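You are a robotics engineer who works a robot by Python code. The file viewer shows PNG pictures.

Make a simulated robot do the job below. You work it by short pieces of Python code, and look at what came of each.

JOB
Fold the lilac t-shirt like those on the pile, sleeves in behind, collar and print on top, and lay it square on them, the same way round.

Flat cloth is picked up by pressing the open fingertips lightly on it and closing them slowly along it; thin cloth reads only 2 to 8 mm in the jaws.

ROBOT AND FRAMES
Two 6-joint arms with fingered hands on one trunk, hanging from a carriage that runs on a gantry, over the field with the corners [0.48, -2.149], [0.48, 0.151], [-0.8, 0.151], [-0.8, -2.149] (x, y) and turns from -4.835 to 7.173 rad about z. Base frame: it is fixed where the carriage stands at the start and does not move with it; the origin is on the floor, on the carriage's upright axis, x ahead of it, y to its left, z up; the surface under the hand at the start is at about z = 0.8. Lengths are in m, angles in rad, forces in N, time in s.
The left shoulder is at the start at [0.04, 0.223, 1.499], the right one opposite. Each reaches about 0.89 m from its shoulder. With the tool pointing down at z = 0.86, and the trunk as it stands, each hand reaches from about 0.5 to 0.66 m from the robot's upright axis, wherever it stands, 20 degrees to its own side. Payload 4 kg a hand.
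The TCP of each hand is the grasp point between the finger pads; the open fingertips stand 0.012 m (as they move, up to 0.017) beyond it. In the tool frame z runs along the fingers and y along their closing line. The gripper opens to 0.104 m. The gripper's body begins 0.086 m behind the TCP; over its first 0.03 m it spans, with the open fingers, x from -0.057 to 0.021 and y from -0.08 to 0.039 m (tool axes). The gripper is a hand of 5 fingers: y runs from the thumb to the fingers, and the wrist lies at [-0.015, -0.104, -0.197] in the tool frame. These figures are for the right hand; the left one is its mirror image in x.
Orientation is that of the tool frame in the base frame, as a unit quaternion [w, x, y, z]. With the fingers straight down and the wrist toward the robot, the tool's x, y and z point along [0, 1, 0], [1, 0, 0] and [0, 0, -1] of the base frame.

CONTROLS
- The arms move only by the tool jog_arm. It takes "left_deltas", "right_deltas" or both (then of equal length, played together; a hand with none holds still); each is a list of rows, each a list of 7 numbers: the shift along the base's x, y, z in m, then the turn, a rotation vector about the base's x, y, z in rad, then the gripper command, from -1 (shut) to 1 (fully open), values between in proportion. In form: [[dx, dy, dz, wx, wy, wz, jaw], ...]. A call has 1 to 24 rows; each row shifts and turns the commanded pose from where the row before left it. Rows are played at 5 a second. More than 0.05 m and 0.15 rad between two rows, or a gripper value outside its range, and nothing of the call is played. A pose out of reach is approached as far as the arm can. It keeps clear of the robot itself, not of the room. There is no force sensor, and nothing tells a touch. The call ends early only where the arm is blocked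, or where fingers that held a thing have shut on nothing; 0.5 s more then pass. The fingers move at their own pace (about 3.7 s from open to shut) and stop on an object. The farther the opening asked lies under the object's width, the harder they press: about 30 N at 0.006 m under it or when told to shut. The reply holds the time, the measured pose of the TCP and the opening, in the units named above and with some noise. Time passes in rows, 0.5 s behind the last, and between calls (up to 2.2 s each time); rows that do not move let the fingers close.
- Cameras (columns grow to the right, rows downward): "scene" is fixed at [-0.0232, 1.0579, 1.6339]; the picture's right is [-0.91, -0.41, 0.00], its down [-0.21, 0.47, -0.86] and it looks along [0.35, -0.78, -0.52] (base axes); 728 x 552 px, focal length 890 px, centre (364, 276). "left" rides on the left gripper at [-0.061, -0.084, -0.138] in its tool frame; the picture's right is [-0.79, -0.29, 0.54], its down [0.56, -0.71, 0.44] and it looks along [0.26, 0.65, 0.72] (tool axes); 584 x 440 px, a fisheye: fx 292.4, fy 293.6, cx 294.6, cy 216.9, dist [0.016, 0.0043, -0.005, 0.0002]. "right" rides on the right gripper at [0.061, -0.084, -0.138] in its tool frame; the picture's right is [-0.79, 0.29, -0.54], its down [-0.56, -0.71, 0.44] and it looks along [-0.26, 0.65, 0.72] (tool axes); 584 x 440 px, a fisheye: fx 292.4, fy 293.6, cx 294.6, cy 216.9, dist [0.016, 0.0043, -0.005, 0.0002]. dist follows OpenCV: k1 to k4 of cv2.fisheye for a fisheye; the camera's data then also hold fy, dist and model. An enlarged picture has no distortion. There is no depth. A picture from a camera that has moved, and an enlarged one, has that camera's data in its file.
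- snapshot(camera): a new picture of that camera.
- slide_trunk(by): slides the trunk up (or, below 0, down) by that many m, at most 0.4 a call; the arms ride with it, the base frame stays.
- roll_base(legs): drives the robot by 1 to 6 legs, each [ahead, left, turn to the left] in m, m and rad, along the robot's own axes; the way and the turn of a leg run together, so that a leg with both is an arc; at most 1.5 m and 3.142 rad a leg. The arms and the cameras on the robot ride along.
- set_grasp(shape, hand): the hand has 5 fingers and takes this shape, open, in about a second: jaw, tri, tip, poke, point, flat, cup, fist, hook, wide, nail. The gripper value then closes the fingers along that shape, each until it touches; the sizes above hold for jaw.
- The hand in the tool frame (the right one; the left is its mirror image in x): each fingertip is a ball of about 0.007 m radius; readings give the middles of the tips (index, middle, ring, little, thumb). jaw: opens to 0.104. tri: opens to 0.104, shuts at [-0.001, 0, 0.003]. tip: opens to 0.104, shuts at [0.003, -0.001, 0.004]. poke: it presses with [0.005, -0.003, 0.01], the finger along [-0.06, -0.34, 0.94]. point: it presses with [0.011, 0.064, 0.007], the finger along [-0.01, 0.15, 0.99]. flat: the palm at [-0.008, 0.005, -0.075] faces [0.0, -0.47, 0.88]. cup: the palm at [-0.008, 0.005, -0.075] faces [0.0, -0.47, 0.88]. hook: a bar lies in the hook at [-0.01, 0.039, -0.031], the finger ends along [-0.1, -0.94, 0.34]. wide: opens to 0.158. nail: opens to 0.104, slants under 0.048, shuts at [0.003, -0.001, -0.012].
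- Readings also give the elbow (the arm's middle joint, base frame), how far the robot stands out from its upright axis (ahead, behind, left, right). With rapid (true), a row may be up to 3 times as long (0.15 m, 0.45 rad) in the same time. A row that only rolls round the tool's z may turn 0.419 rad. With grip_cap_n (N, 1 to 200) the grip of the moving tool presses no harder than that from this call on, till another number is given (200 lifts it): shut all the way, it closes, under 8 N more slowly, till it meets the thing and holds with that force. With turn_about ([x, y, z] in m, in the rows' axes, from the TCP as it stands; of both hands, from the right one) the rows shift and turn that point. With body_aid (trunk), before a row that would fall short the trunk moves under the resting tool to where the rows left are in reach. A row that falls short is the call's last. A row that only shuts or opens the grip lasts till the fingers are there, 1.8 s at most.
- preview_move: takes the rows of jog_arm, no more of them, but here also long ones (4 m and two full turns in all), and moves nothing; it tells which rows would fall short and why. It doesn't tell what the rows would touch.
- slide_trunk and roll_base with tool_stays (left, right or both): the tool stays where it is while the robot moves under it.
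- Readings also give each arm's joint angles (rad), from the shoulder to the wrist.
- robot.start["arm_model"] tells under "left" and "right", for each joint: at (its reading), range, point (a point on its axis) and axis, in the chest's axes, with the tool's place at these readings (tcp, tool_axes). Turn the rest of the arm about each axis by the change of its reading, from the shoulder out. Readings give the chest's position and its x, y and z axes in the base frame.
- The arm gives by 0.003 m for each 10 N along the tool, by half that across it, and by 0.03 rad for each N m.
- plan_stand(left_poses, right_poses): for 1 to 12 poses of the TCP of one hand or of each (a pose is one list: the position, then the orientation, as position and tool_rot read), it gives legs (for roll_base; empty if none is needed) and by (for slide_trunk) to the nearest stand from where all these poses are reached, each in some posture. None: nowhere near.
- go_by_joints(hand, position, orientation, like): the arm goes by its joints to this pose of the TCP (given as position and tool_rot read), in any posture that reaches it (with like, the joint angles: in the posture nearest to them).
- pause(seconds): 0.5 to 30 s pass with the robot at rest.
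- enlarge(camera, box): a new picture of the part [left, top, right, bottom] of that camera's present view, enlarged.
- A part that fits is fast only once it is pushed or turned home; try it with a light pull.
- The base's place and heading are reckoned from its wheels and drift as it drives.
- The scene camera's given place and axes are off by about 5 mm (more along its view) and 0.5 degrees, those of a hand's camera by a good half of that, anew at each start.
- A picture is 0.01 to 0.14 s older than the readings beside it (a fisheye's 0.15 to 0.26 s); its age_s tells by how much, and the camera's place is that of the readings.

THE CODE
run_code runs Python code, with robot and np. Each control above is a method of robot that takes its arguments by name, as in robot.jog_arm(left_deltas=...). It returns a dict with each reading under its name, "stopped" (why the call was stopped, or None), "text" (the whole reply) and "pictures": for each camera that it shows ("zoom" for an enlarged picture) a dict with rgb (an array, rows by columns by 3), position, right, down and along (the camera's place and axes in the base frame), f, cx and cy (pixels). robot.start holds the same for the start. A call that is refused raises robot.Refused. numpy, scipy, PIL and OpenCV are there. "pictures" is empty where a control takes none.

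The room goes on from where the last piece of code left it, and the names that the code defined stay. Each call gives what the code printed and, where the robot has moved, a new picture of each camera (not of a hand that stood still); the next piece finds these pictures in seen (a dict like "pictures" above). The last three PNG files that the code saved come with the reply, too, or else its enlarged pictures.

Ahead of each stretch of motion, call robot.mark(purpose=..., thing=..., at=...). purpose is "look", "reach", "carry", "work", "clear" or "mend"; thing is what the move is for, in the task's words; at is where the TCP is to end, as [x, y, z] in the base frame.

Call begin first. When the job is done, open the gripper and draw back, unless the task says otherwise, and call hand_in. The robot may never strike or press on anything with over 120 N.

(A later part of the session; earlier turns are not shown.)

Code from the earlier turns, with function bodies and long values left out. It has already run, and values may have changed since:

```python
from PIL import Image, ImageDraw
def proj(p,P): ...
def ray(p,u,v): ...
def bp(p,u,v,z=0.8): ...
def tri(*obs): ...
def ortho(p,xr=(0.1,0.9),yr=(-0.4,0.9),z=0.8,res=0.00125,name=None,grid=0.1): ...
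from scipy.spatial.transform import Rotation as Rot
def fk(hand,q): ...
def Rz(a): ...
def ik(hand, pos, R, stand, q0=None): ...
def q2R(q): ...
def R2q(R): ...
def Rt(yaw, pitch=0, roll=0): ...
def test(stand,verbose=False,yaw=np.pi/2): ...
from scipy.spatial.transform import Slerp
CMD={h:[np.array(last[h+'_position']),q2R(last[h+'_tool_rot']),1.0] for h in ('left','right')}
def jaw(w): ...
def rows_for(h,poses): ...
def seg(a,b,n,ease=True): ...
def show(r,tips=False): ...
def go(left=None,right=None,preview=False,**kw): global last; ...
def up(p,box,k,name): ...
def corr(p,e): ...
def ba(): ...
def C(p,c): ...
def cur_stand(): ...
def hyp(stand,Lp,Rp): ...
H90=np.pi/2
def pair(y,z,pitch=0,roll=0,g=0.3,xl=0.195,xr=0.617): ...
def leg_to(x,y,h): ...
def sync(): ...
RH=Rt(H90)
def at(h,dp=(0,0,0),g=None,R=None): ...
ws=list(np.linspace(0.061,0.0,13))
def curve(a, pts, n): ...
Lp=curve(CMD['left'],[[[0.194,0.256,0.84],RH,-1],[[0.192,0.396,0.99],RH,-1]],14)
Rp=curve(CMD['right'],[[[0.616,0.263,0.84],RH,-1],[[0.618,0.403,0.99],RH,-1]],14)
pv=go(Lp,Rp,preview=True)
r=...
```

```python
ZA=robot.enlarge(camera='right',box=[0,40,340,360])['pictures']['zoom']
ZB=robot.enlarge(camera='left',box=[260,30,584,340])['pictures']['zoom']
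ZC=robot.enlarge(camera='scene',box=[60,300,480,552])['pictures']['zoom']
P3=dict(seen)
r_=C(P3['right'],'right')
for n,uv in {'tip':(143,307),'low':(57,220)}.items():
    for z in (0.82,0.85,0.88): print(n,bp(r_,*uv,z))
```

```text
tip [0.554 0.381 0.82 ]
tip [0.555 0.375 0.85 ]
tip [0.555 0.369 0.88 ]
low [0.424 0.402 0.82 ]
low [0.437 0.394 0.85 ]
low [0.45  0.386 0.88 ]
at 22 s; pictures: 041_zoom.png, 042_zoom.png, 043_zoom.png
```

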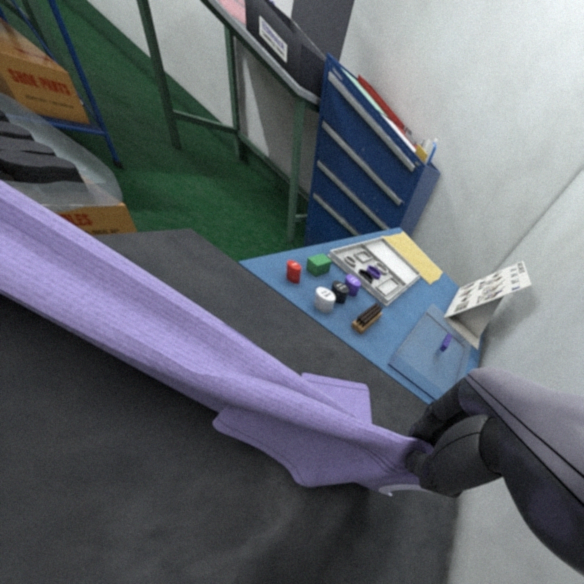

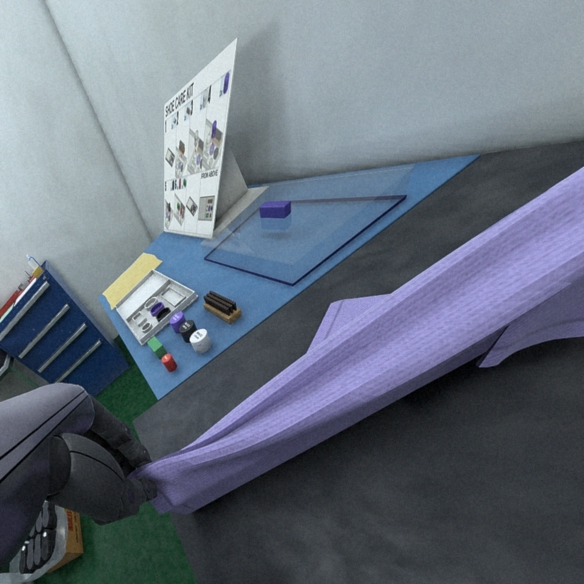

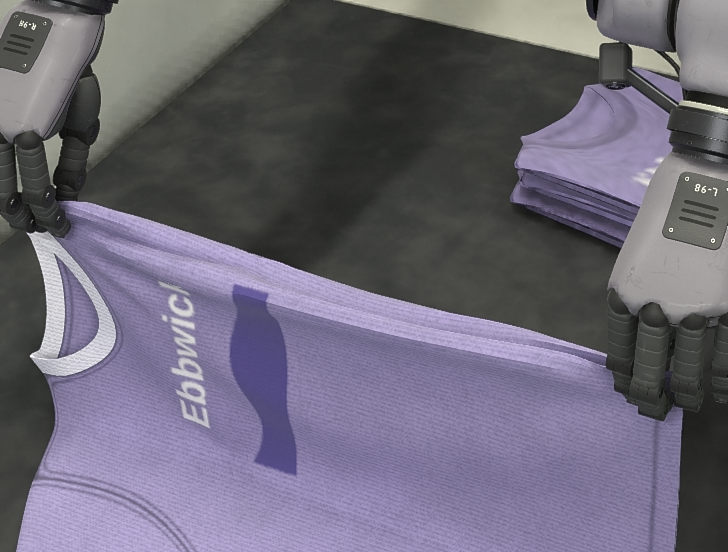

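```python
Lp=curve(CMD['left'],[[[0.192,0.32,0.922],Rt(H90,0.2),-1],[[0.192,0.245,0.848],Rt(H90,0.35),-1],[[0.192,0.203,0.822],Rt(H90,0.4),-1]],18)
Rp=curve(CMD['right'],[[[0.618,0.327,0.922],Rt(H90,0.2),-1],[[0.618,0.252,0.848],Rt(H90,0.35),-1],[[0.618,0.210,0.822],Rt(H90,0.4),-1]],18)
pv=go(Lp,Rp,preview=True)
if 'fall short' not in pv['text']:
    robot.mark(purpose='work',thing='lilac t-shirt, first side and sleeve in behind',at=[0.192,0.203,0.822])
    r=go(Lp,Rp);show(r,True)
```

```text
every row is in reach
left fingertips at the last pose, as now bent (base frame): [[0.198, 0.215, 0.822], [0.182, 0.216, 0.822], [0.166, 0.207, 0.823], [0.148, 0.204, 0.834], [0.193, 0.199, 0.818]]
right fingertips at the last pose, as now bent (base frame): [[0.611, 0.224, 0.822], [0.628, 0.224, 0.822], [0.644, 0.215, 0.823], [0.662, 0.211, 0.835], [0.618, 0.21, 0.822]]
t 26.5 stopped None
left [0.1916, 0.2029, 0.8214] cmd [0.192, 0.203, 0.822] w 0.0031 rot err [-0.003 -0.002  0.002]
    [[-0.0059, 0.0103, 0.0048], [0.0101, 0.0111, 0.0041], [0.0256, 0.0037, 0.0002], [0.0436, 0.0046, -0.0118], [-0.001, -0.0031, 0.0008]]
right [0.6177, 0.2101, 0.8217] cmd [0.618, 0.21, 0.822] w 0.0037 rot err [ 0.001 -0.001  0.004]
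    [[0.0071, 0.0134, 0.0053], [-0.0097, 0.0127, 0.0054], [-0.0258, 0.0036, 0.0009], [-0.0447, 0.0062, -0.012], [0.0003, 0.0, -0.0007]]
at 27 s; pictures: scene, right, left
```

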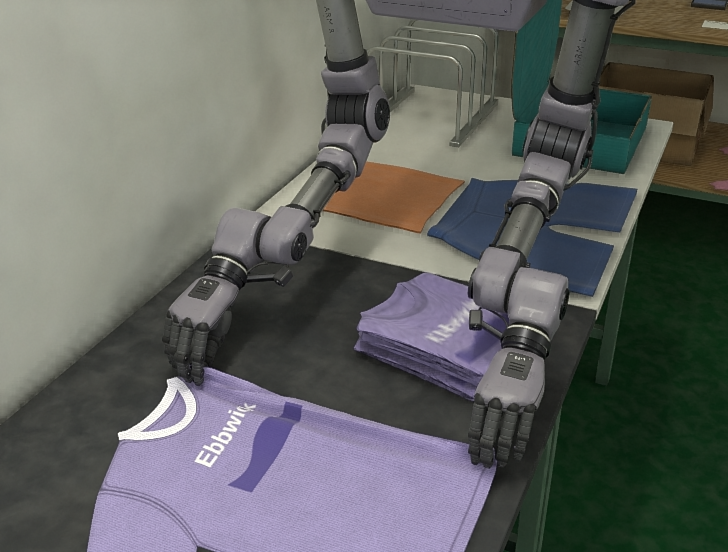

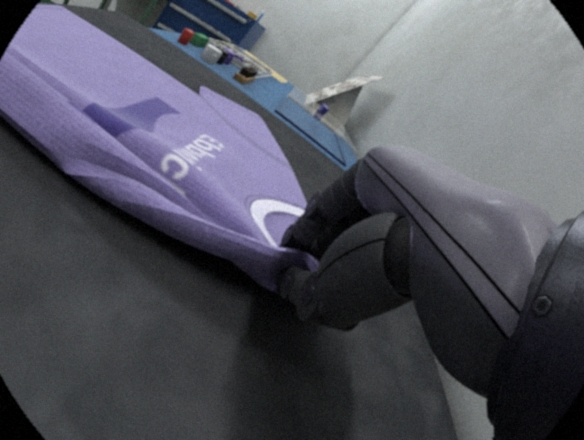

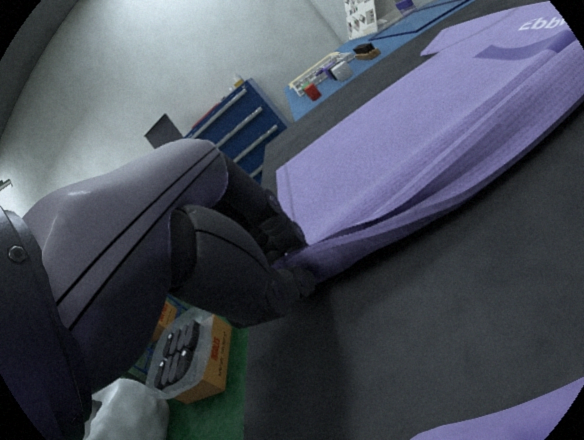

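```python
g2=jaw(0.055)
def rel(h):
    p=CMD[h][0]
    out=[]
    for i,(dy,dz,pt) in enumerate([(0,0,.4),(-.002,.0,.38),(-.004,.001,.36),(-.007,.002,.34),(-.010,.003,.32),(-.013,.004,.30),(-.015,.006,.28),(-.016,.010,.26),(-.016,.018,.22),(-.012,.034,.17),(0.0,.052,.11),(0.02,.068,.05),(0.045,.078,0)]):
        out.append([p+[0,dy,dz],Rt(H90,pt),g2])
    return out
Lp,Rp=rel('left'),rel('right')
pv=go(Lp,Rp,preview=True)
if 'fall short' not in pv['text']:
    robot.mark(purpose='clear',thing='lilac t-shirt',at=list(map(float,Lp[-1][0])))
    r=go(Lp,Rp);show(r,True)
```

```text
every row is in reach
left fingertips at the last pose, as now bent (base frame): [[0.198, 0.259, 0.894], [0.182, 0.26, 0.895], [0.166, 0.252, 0.899], [0.148, 0.253, 0.911], [0.193, 0.244, 0.898]]
right fingertips at the last pose, as now bent (base frame): [[0.611, 0.268, 0.895], [0.628, 0.268, 0.895], [0.644, 0.259, 0.899], [0.662, 0.261, 0.912], [0.618, 0.255, 0.901]]
t 30.4 stopped None
left [0.1918, 0.2477, 0.8996] cmd [0.192, 0.248, 0.9] w 0.0564 rot err [-0.004  0.    -0.002]
    [[-0.0089, 0.0351, 0.0038], [0.0099, 0.0353, 0.0041], [0.0283, 0.0337, -0.0002], [0.0501, 0.0344, -0.0124], [-0.0004, -0.035, 0.0026]]
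right [0.6181, 0.255, 0.8995] cmd [0.618, 0.255, 0.9] w 0.0555 rot err [-0.002 -0.002  0.   ]
    [[0.0093, 0.0335, 0.004], [-0.0098, 0.0354, 0.0034], [-0.0287, 0.0356, 0.0007], [-0.0503, 0.0347, -0.0126], [0.0003, -0.0357, 0.0035]]
at 30 s; pictures: scene, right, left
```

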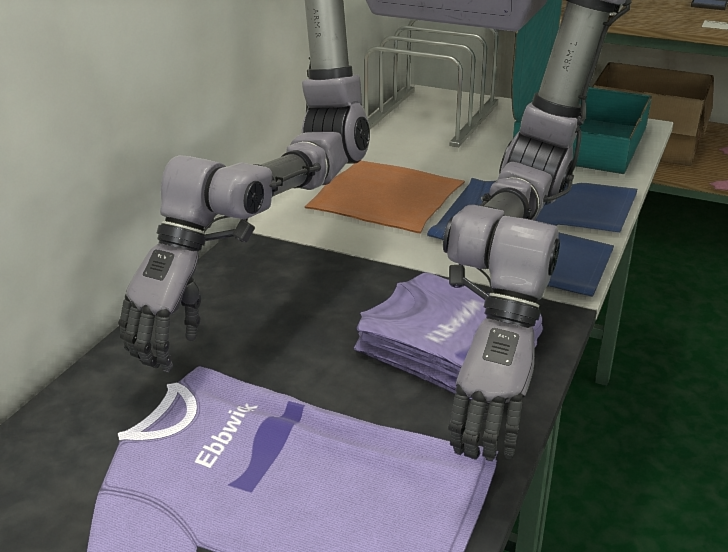

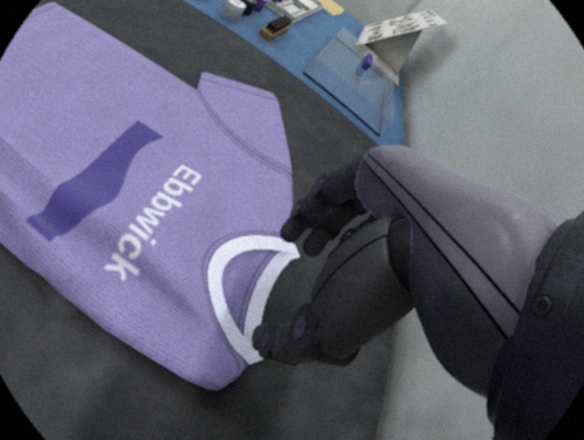

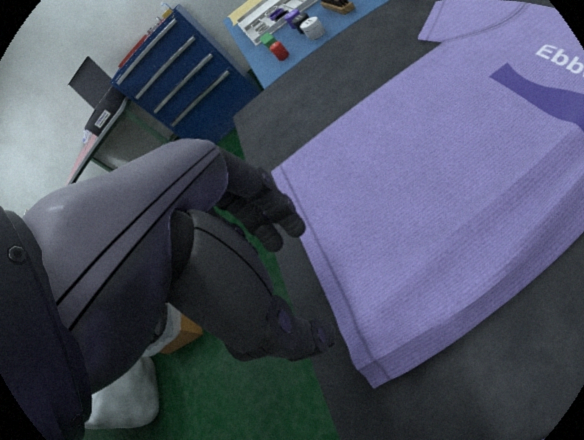

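```python
P4=dict(seen)
def orth3(P,z=0.806,xr=(0.1,0.75),yr=(0.0,0.7),res=0.0007):
    for c,n in (('scene','s.png'),('left','a.png'),('right','b.png')):
        ortho(C(P[c],c),xr=xr,yr=yr,z=z,res=res,name=n,grid=0.05)
orth3(P4)
```

```text
at 30 s; pictures: s.png, a.png, b.png
```

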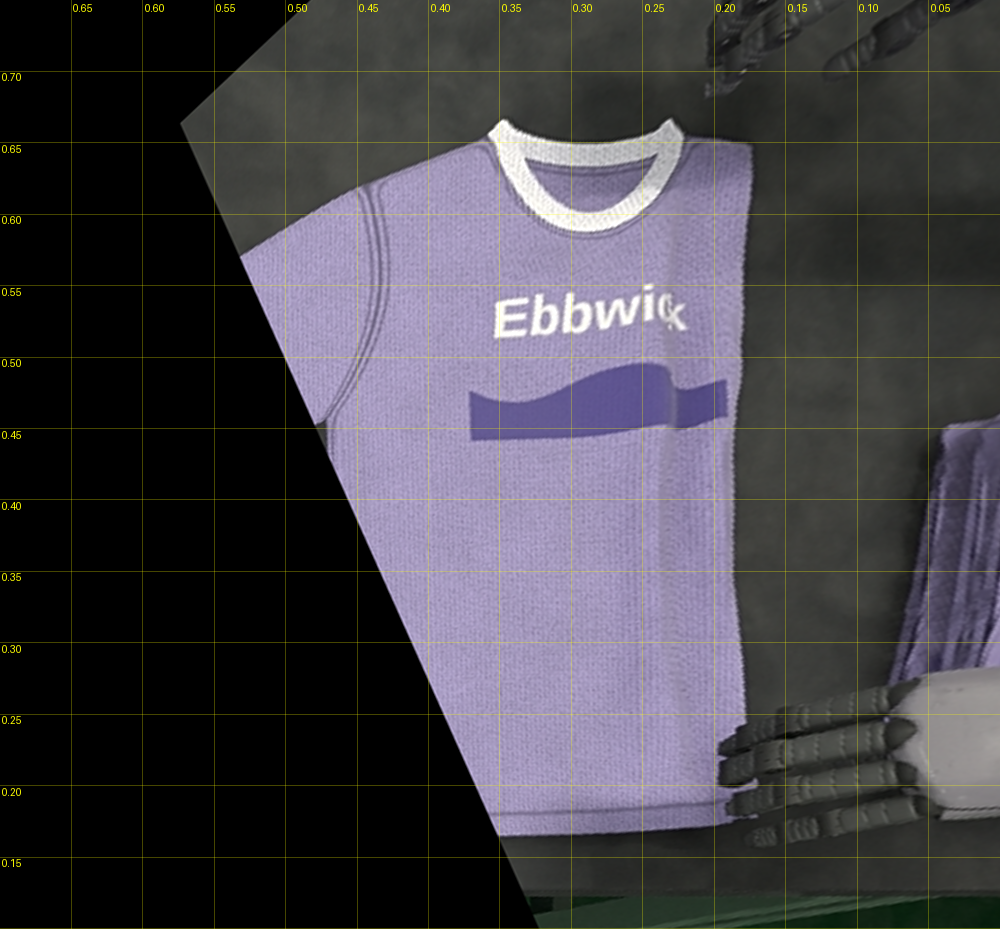

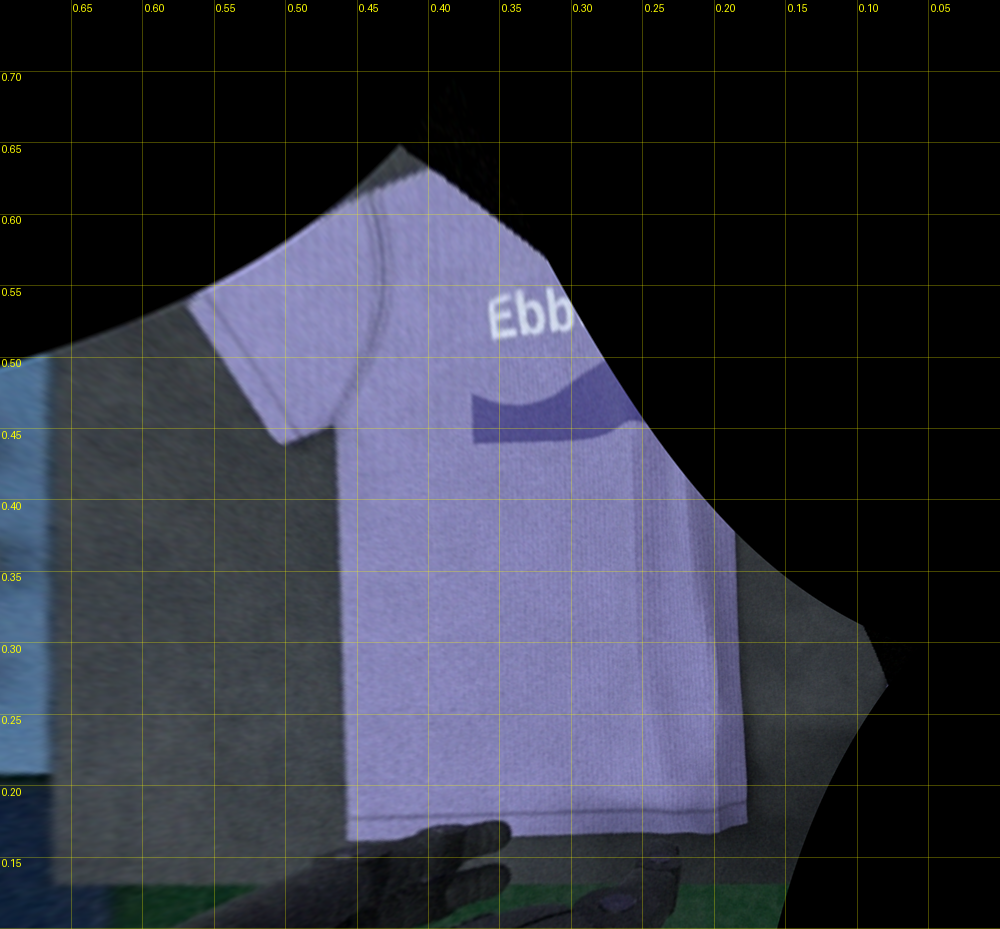

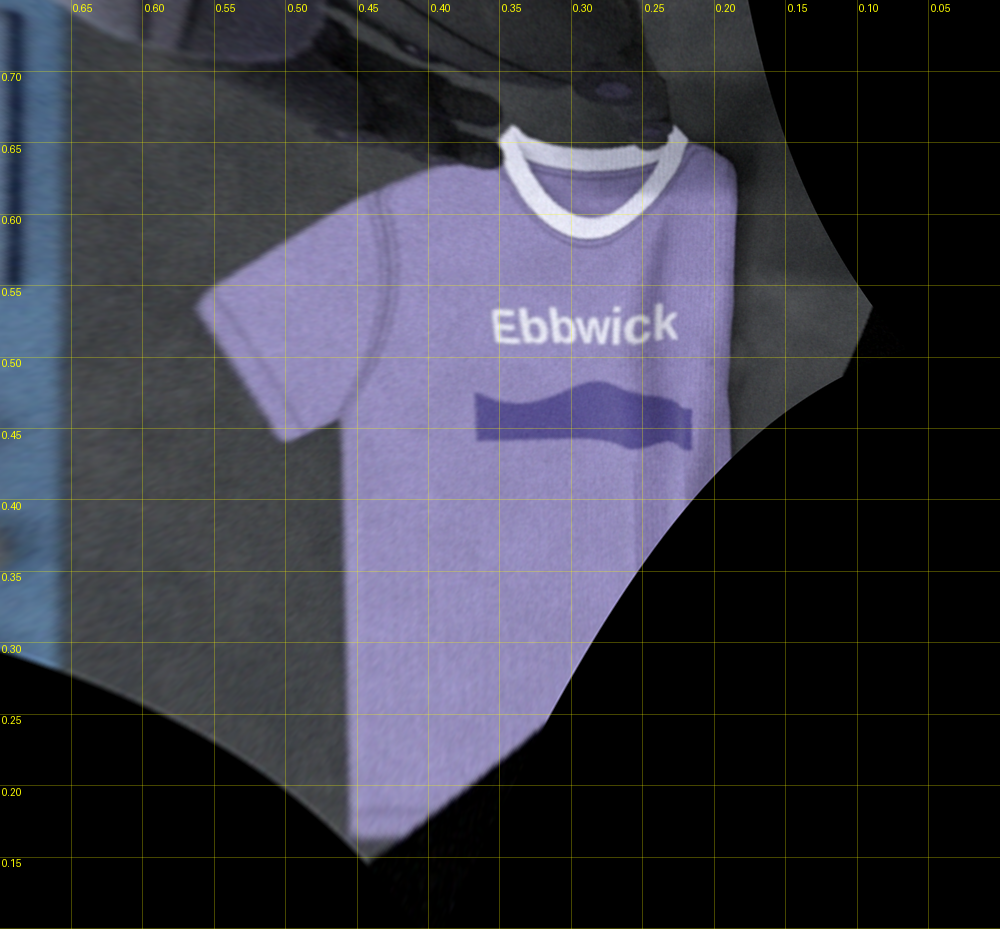

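```python
ZA=robot.enlarge(camera='right',box=[0,120,290,410])['pictures']['zoom']
ZB=robot.enlarge(camera='left',box=[320,130,584,400])['pictures']['zoom']
ZC=robot.enlarge(camera='scene',box=[150,350,400,520])['pictures']['zoom']
```

```text
at 30 s; pictures: 050_zoom.png, 051_zoom.png, 052_zoom.png
```

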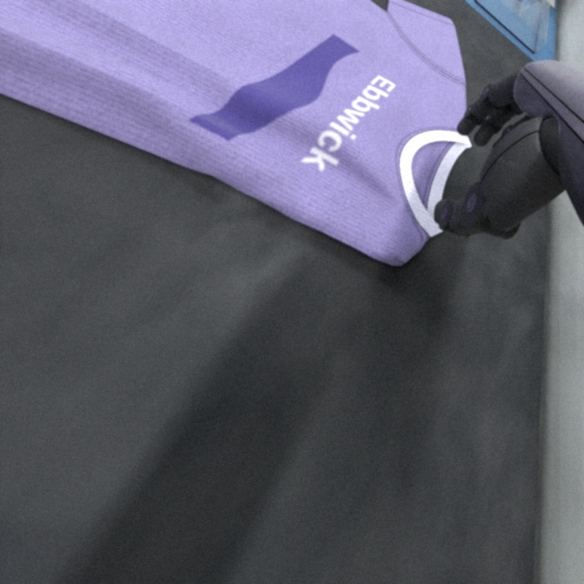

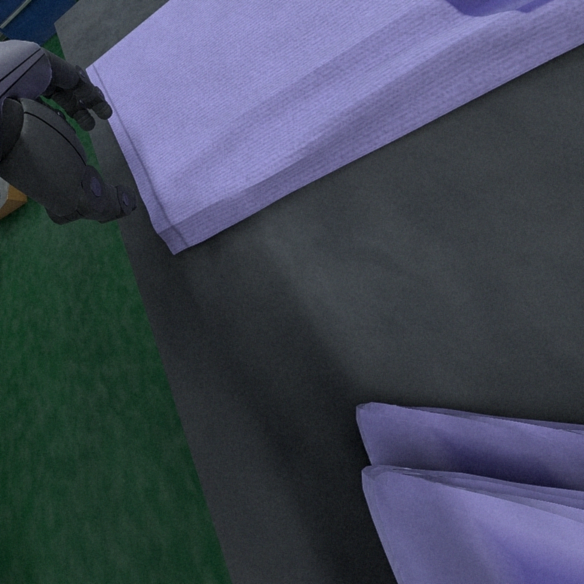

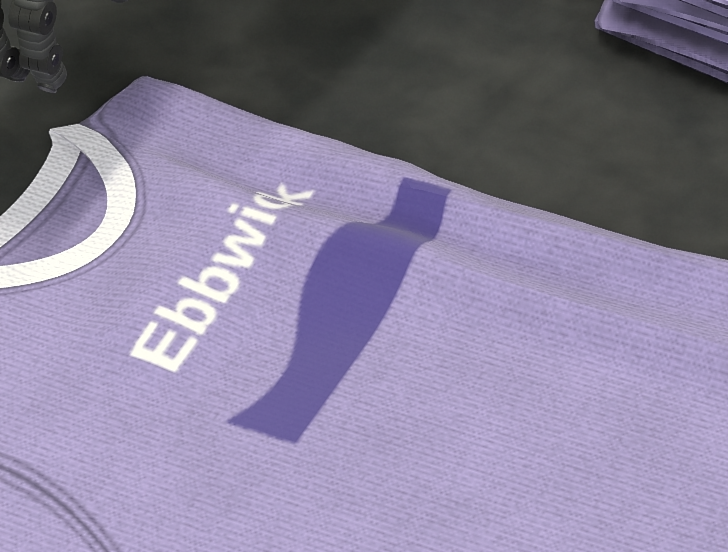

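```python
xl,yl,xr,yr=0.190,0.374,0.608,0.386
def two(f): return f('left',xl,yl),f('right',xr,yr)
Lp,Rp=two(lambda h,x,y: curve(CMD[h],[[[x,y-0.03,0.872],RH,g2],[[x,y,0.83],RH,g2]],6)+[[[x,y,z],RH,g2] for z in (0.82,0.814,0.811)])
pv=go(Lp,Rp,preview=True)
# check the later poses too
for roll,pt in ((0.1,-0.2),(0.15,-0.3),(0.2,-0.2),(0.1,-0.35)):
    A=Lp[-1:]+[[[xl-.003,0.27,0.90],Rt(H90,pt/2,-roll/2),-1],[[xl-.003,0.172,0.972],Rt(H90,pt,-roll),-1],[[xl-.003,0.26,0.90],Rt(H90,-.35,-roll/2),-1],[[xl-.003,0.348,0.822],Rt(H90,-.4,0),-1]]
    B=Rp[-1:]+[[[xr+.003,0.28,0.90],Rt(H90,pt/2,roll/2),-1],[[xr+.003,0.182,0.972],Rt(H90,pt,roll),-1],[[xr+.003,0.27,0.90],Rt(H90,-.35,roll/2),-1],[[xr+.003,0.36,0.822],Rt(H90,-.4,0),-1]]
    print(roll,pt,hyp(cur_stand(),A,B))
if 'fall short' not in pv['text']:
    robot.mark(purpose='reach',thing='lilac t-shirt, second fold line at hem and shoulder',at=[xl,yl,0.811])
    r=go(Lp,Rp);show(r,True)
```

```text
every row is in reach
left fingertips at the last pose, as now bent (base frame): [[0.199, 0.409, 0.806], [0.18, 0.409, 0.806], [0.161, 0.408, 0.81], [0.14, 0.409, 0.822], [0.19, 0.338, 0.807]]
right fingertips at the last pose, as now bent (base frame): [[0.599, 0.42, 0.807], [0.618, 0.421, 0.807], [0.637, 0.421, 0.81], [0.658, 0.421, 0.823], [0.608, 0.35, 0.808]]
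0.1 -0.2 ['every row is in reach']
0.15 -0.3 ['every row is in reach']
0.2 -0.2 ['every row is in reach']
0.1 -0.35 ['every row is in reach']
t 32.7 stopped None
left [0.1896, 0.3761, 0.8138] cmd [0.19, 0.374, 0.811] w 0.0558 rot err [ 0.004 -0.     0.004]
    [[-0.0088, 0.0332, 0.0035], [0.0107, 0.0347, 0.004], [0.0283, 0.0337, -0.0002], [0.0501, 0.0344, -0.0124], [0.0004, -0.0371, 0.003]]
right [0.6079, 0.3876, 0.8132] cmd [0.608, 0.386, 0.811] w 0.0552 rot err [ 0.006 -0.002  0.   ]
    [[0.0093, 0.0335, 0.004], [-0.0098, 0.0354, 0.0034], [-0.0287, 0.0356, 0.0007], [-0.0503, 0.0347, -0.0126], [-0.0016, -0.0362, 0.0033]]
at 33 s; pictures: scene, right, left
```

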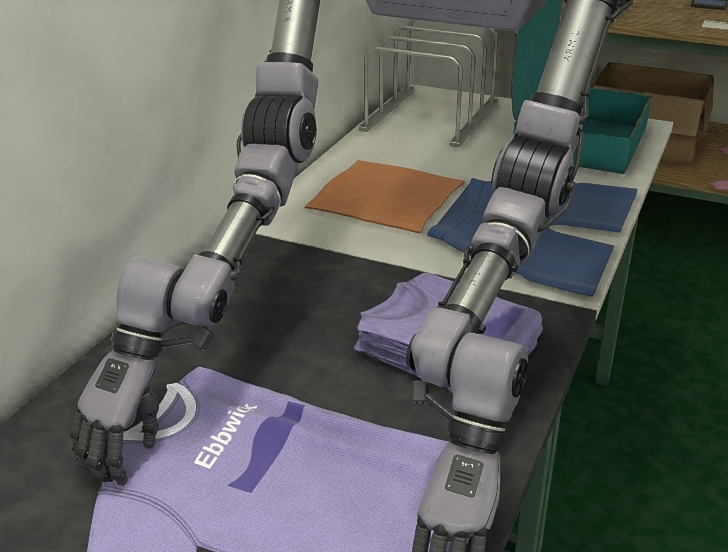

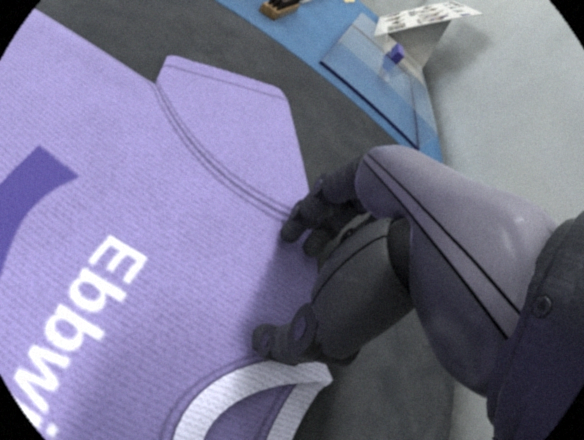

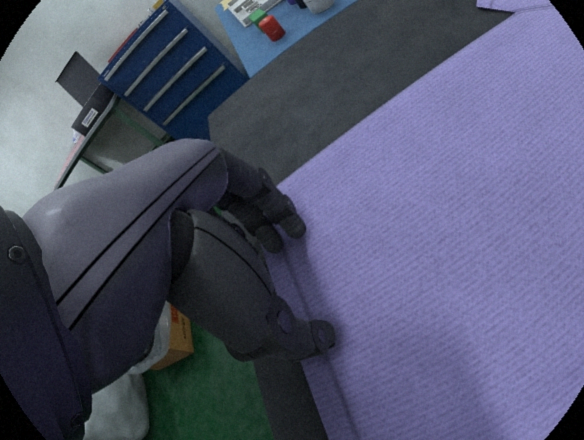

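```python
ws=list(np.linspace(0.051,0.0,14))
def clos(h): return [at(h,(0,-0.027*(i+1)/14,0),jaw(w)) for i,w in enumerate(ws)]+[at(h,(0,-0.027,0),-1)]*2
r=go(clos('left'),clos('right'));show(r,True)
```

```text
t 36.4 stopped None
left [0.1897, 0.3508, 0.8139] cmd [0.19, 0.347, 0.811] w 0.0081 rot err [ 0.006 -0.     0.004]
    [[-0.007, 0.0137, 0.0037], [0.0095, 0.0127, 0.0037], [0.0263, 0.0075, -0.0003], [0.0453, 0.0085, -0.0115], [-0.0022, -0.0028, -0.0008]]
right [0.6078, 0.3615, 0.8132] cmd [0.608, 0.359, 0.811] w 0.0065 rot err [ 0.008 -0.004  0.   ]
    [[0.0069, 0.012, 0.003], [-0.0097, 0.0107, 0.0043], [-0.0256, 0.0058, 0.0004], [-0.0448, 0.0067, -0.0111], [0.0013, -0.0015, -0.0015]]
at 36 s; pictures: scene, right, left
```

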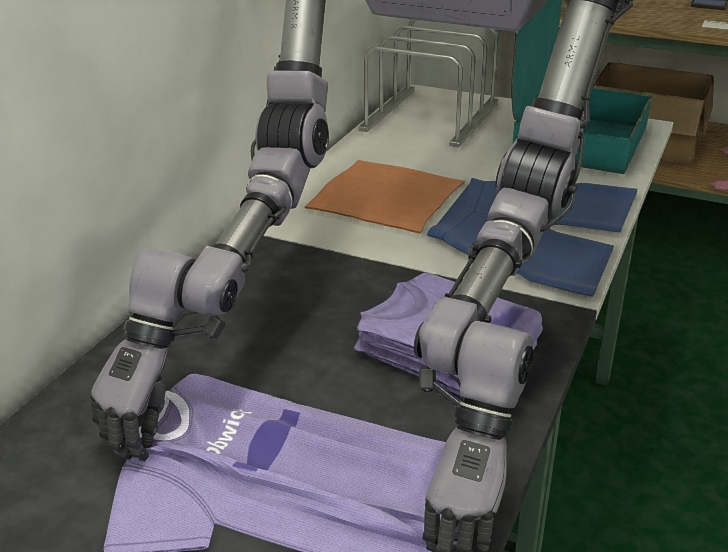

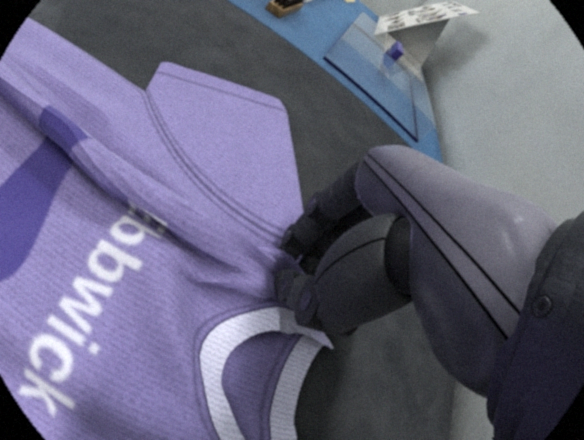

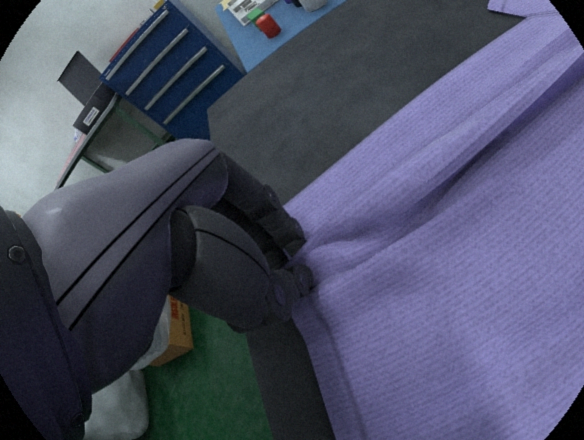

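```python
P5=dict(seen)
ortho(C(P5['scene'],'scene'),xr=(0.1,0.75),yr=(0.0,0.7),z=0.806,res=0.0007,name='s.png',grid=0.05)
ZA=robot.enlarge(camera='right',box=[200,190,380,370])['pictures']['zoom'];Image.fromarray(ZA['rgb']).save('za.png')
ZB=robot.enlarge(camera='left',box=[220,190,400,370])['pictures']['zoom'];Image.fromarray(ZB['rgb']).save('zb.png')
```

```text
at 36 s; pictures: s.png, za.png, zb.png
```

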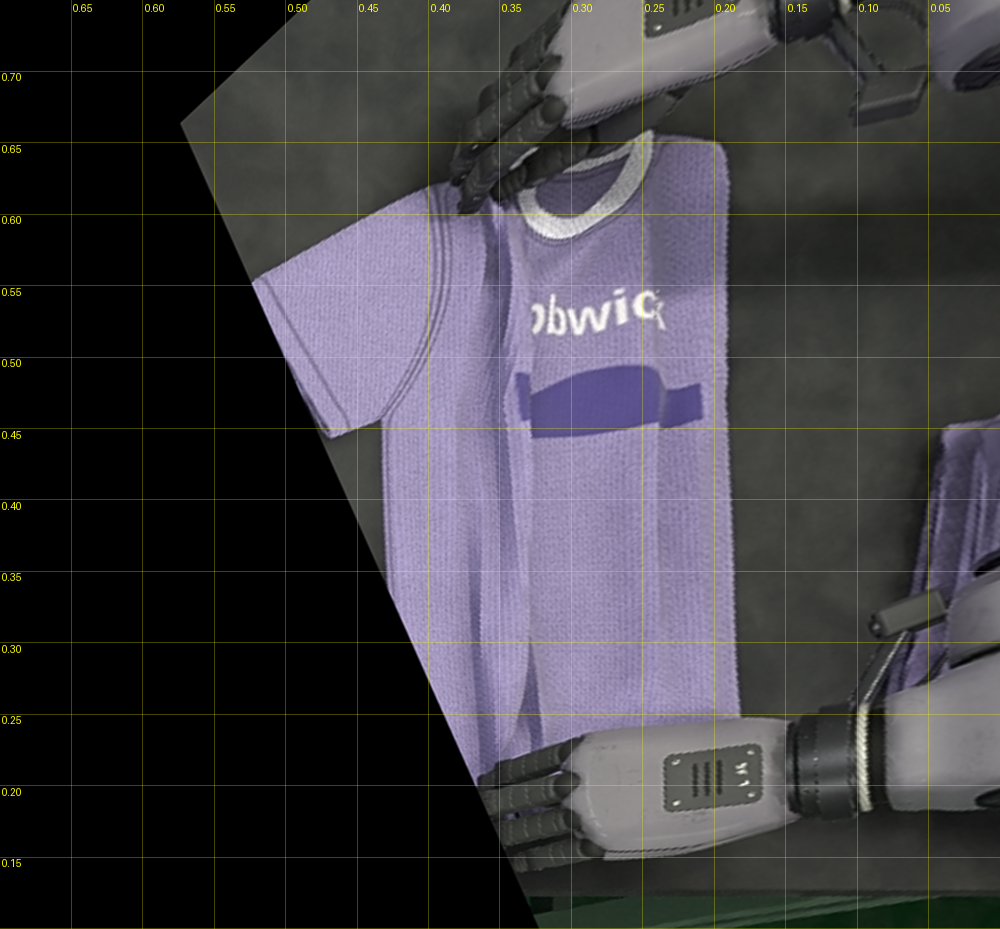

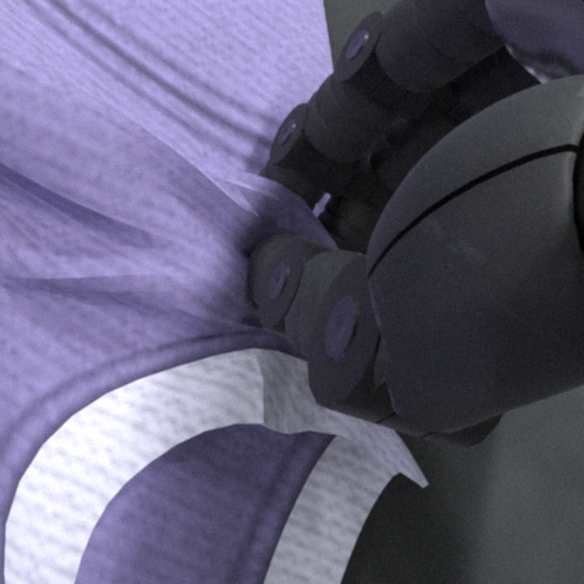

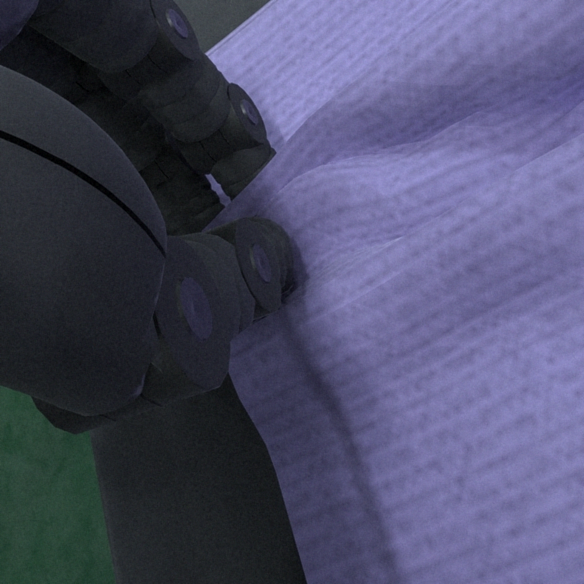

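```python
Lp=curve(CMD['left'],[[[0.189,0.335,0.838],RH,-1],[[0.187,0.262,0.908],Rt(H90,-.1,-.05),-1],[[0.187,0.185,0.972],Rt(H90,-.2,-.1),-1]],16)
Rp=curve(CMD['right'],[[[0.609,0.347,0.838],RH,-1],[[0.611,0.274,0.910],Rt(H90,-.1,.05),-1],[[0.611,0.197,0.976],Rt(H90,-.2,.1),-1]],16)
pv=go(Lp,Rp,preview=True)
if 'fall short' not in pv['text']:
    robot.mark(purpose='work',thing='lilac t-shirt, second side and sleeve in behind',at=[0.187,0.185,0.972])
    r=go(Lp,Rp);show(r,True)
```

```text
every row is in reach
left fingertips at the last pose, as now bent (base frame): [[0.194, 0.197, 0.965], [0.177, 0.197, 0.963], [0.161, 0.192, 0.967], [0.141, 0.195, 0.977], [0.189, 0.184, 0.973]]
right fingertips at the last pose, as now bent (base frame): [[0.603, 0.21, 0.97], [0.62, 0.207, 0.969], [0.637, 0.202, 0.972], [0.656, 0.205, 0.982], [0.61, 0.196, 0.977]]
t 40.2 stopped None
left [0.1869, 0.1852, 0.9706] cmd [0.187, 0.185, 0.972] w 0.0068 rot err [-0.     0.001 -0.002]
    [[-0.007, 0.0137, 0.0037], [0.0098, 0.0119, 0.0042], [0.0265, 0.0051, 0.0008], [0.0447, 0.0073, -0.0125], [-0.0018, -0.0016, -0.0004]]
right [0.6108, 0.1977, 0.9761] cmd [0.611, 0.197, 0.976] w 0.0053 rot err [0.004 0.001 0.004]
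    [[0.007, 0.0119, 0.0043], [-0.0097, 0.0107, 0.0043], [-0.0258, 0.0058, 0.0001], [-0.0444, 0.0047, -0.0118], [0.0013, -0.0019, 0.0003]]
at 40 s; pictures: scene, right, left
```

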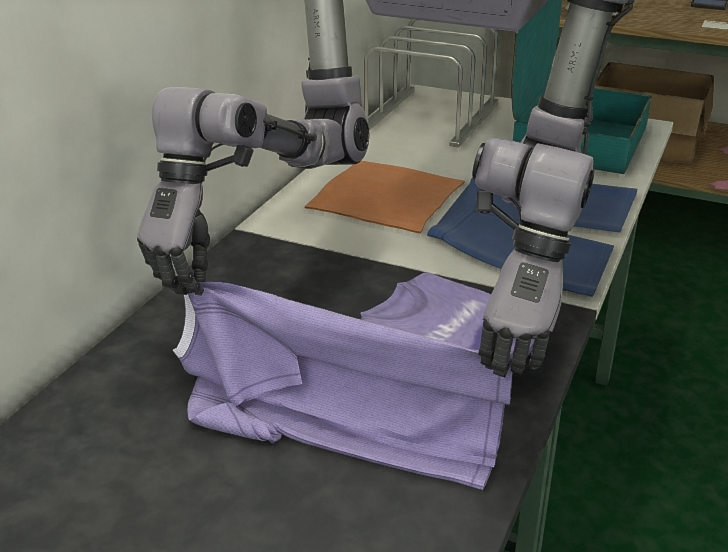

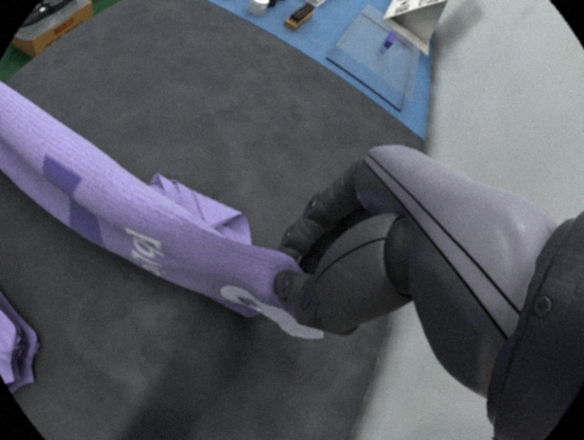

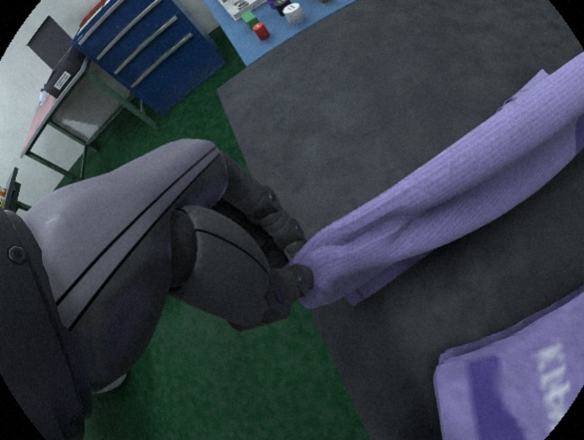

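```python
P6=dict(seen)
ZA=robot.enlarge(camera='scene',box=[150,270,390,460])['pictures']['zoom'];Image.fromarray(ZA['rgb']).save('za.png')
ZB=robot.enlarge(camera='scene',box=[330,320,550,500])['pictures']['zoom'];Image.fromarray(ZB['rgb']).save('zb.png')
ortho(C(P6['scene'],'scene'),xr=(0.1,0.75),yr=(-0.2,0.5),z=0.804,res=0.0007,name='s.png',grid=0.05)
```

```text
at 41 s; pictures: za.png, zb.png, s.png
```

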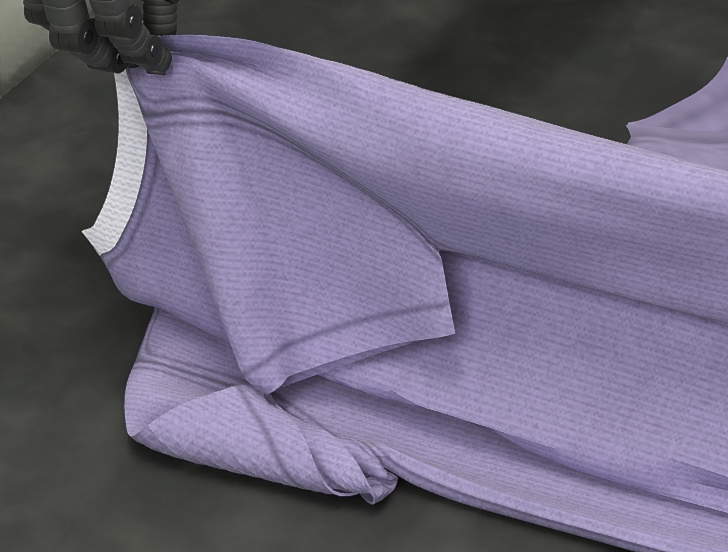

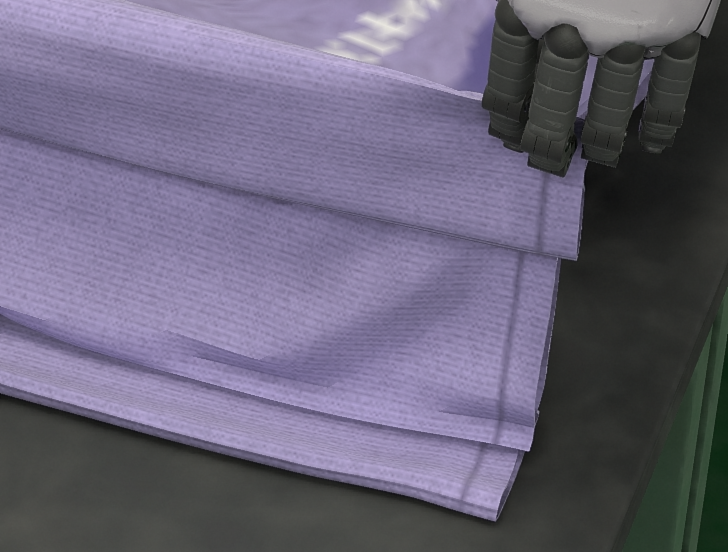

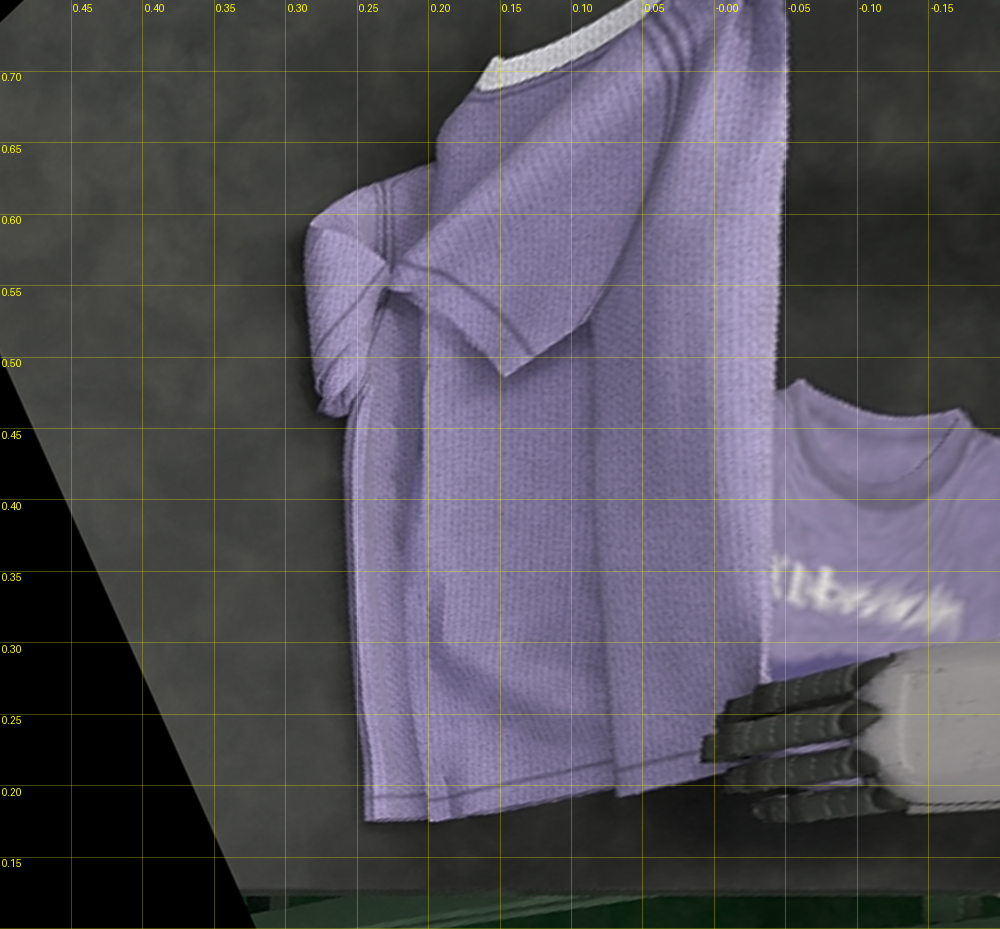

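```python
Lp=curve(CMD['left'],[[[0.187,0.20,0.945],Rt(H90,-.28,-.08),-1],[[0.187,0.25,0.895],Rt(H90,-.35,-.04),-1],[[0.187,0.305,0.847],Rt(H90,-.4,0),-1],[[0.187,0.347,0.822],Rt(H90,-.4,0),-1]],18)
Rp=curve(CMD['right'],[[[0.611,0.21,0.950],Rt(H90,-.28,.08),-1],[[0.611,0.262,0.899],Rt(H90,-.35,.04),-1],[[0.611,0.317,0.849],Rt(H90,-.4,0),-1],[[0.611,0.359,0.823],Rt(H90,-.4,0),-1]],18)
pv=go(Lp,Rp,preview=True)
if 'fall short' not in pv['text']:
    robot.mark(purpose='work',thing='lilac t-shirt, second side and sleeve in behind',at=[0.187,0.347,0.822])
    r=go(Lp,Rp);show(r,True)
    ZA=robot.enlarge(camera='scene',box=[100,350,500,552])['pictures']['zoom']
```

```text
every row is in reach
left fingertips at the last pose, as now bent (base frame): [[0.194, 0.358, 0.812], [0.177, 0.357, 0.813], [0.161, 0.353, 0.818], [0.142, 0.359, 0.829], [0.189, 0.346, 0.822]]
right fingertips at the last pose, as now bent (base frame): [[0.604, 0.369, 0.814], [0.621, 0.368, 0.815], [0.637, 0.364, 0.821], [0.655, 0.369, 0.832], [0.61, 0.358, 0.824]]
t 45.2 stopped None
left [0.1866, 0.347, 0.8211] cmd [0.187, 0.347, 0.822] w 0.0065 rot err [ 0.001 -0.    -0.002]
    [[-0.007, 0.0137, 0.0037], [0.0098, 0.0119, 0.0042], [0.0265, 0.0051, 0.0008], [0.0437, 0.0054, -0.0115], [-0.0004, -0.0018, -0.0002]]
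right [0.6114, 0.359, 0.8229] cmd [0.611, 0.359, 0.823] w 0.0053 rot err [ 0.001  0.004 -0.001]
    [[0.007, 0.0119, 0.0043], [-0.0097, 0.0107, 0.0043], [-0.0258, 0.0058, 0.0001], [-0.0444, 0.0047, -0.0118], [0.0002, -0.0016, -0.0007]]
at 45 s; pictures: scene, right, left, 071_zoom.png
```

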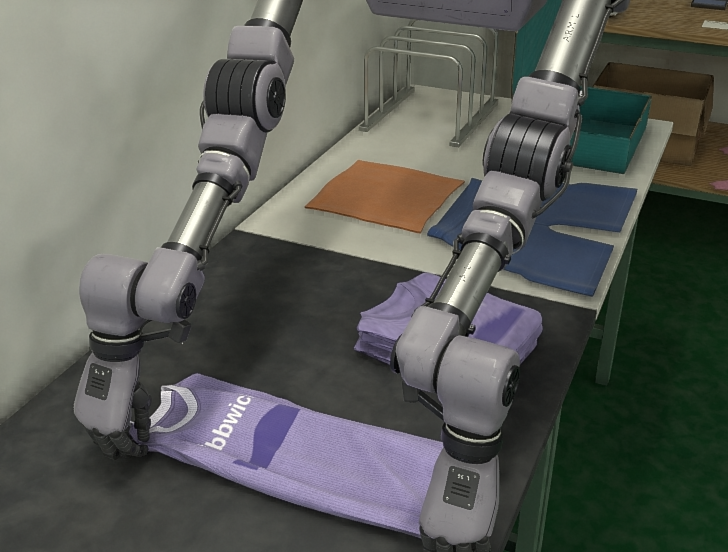

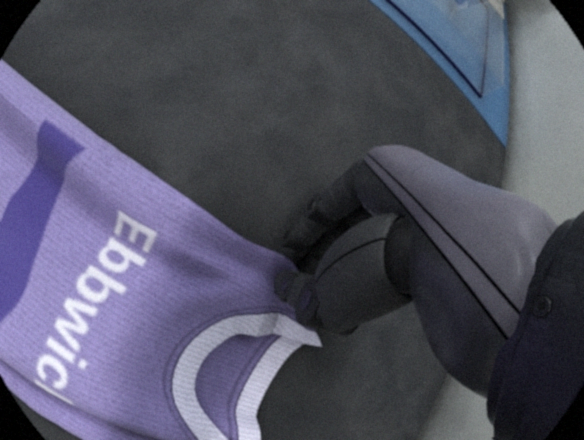

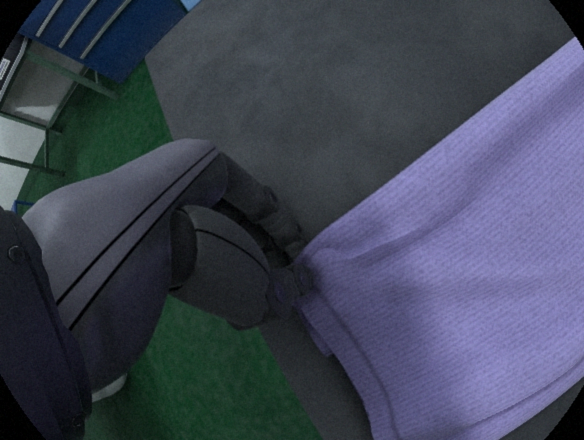

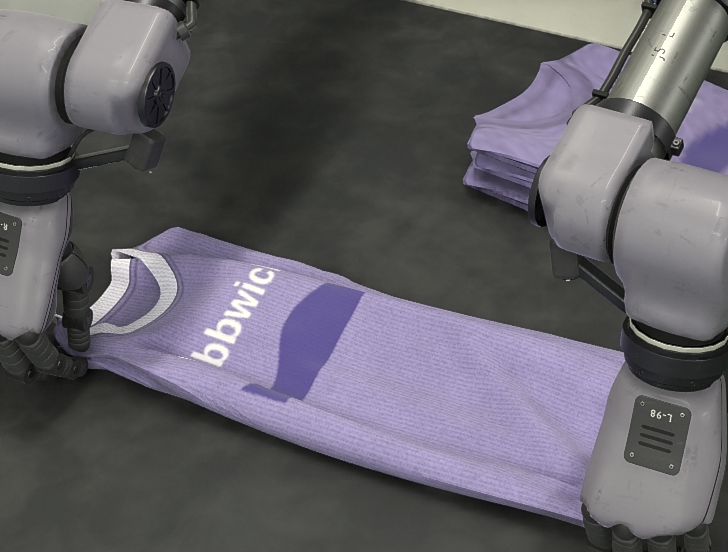

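```python
P7=dict(seen)
ortho(C(P7['scene'],'scene'),xr=(0.1,0.75),yr=(0.05,0.5),z=0.815,res=0.0007,name='s.png',grid=0.05)
ZA=robot.enlarge(camera='right',box=[0,200,240,440])['pictures']['zoom'];Image.fromarray(ZA['rgb']).save('za.png')
ZB=robot.enlarge(camera='left',box=[290,150,584,440])['pictures']['zoom'];Image.fromarray(ZB['rgb']).save('zb.png')
```

```text
at 45 s; pictures: s.png, za.png, zb.png
```

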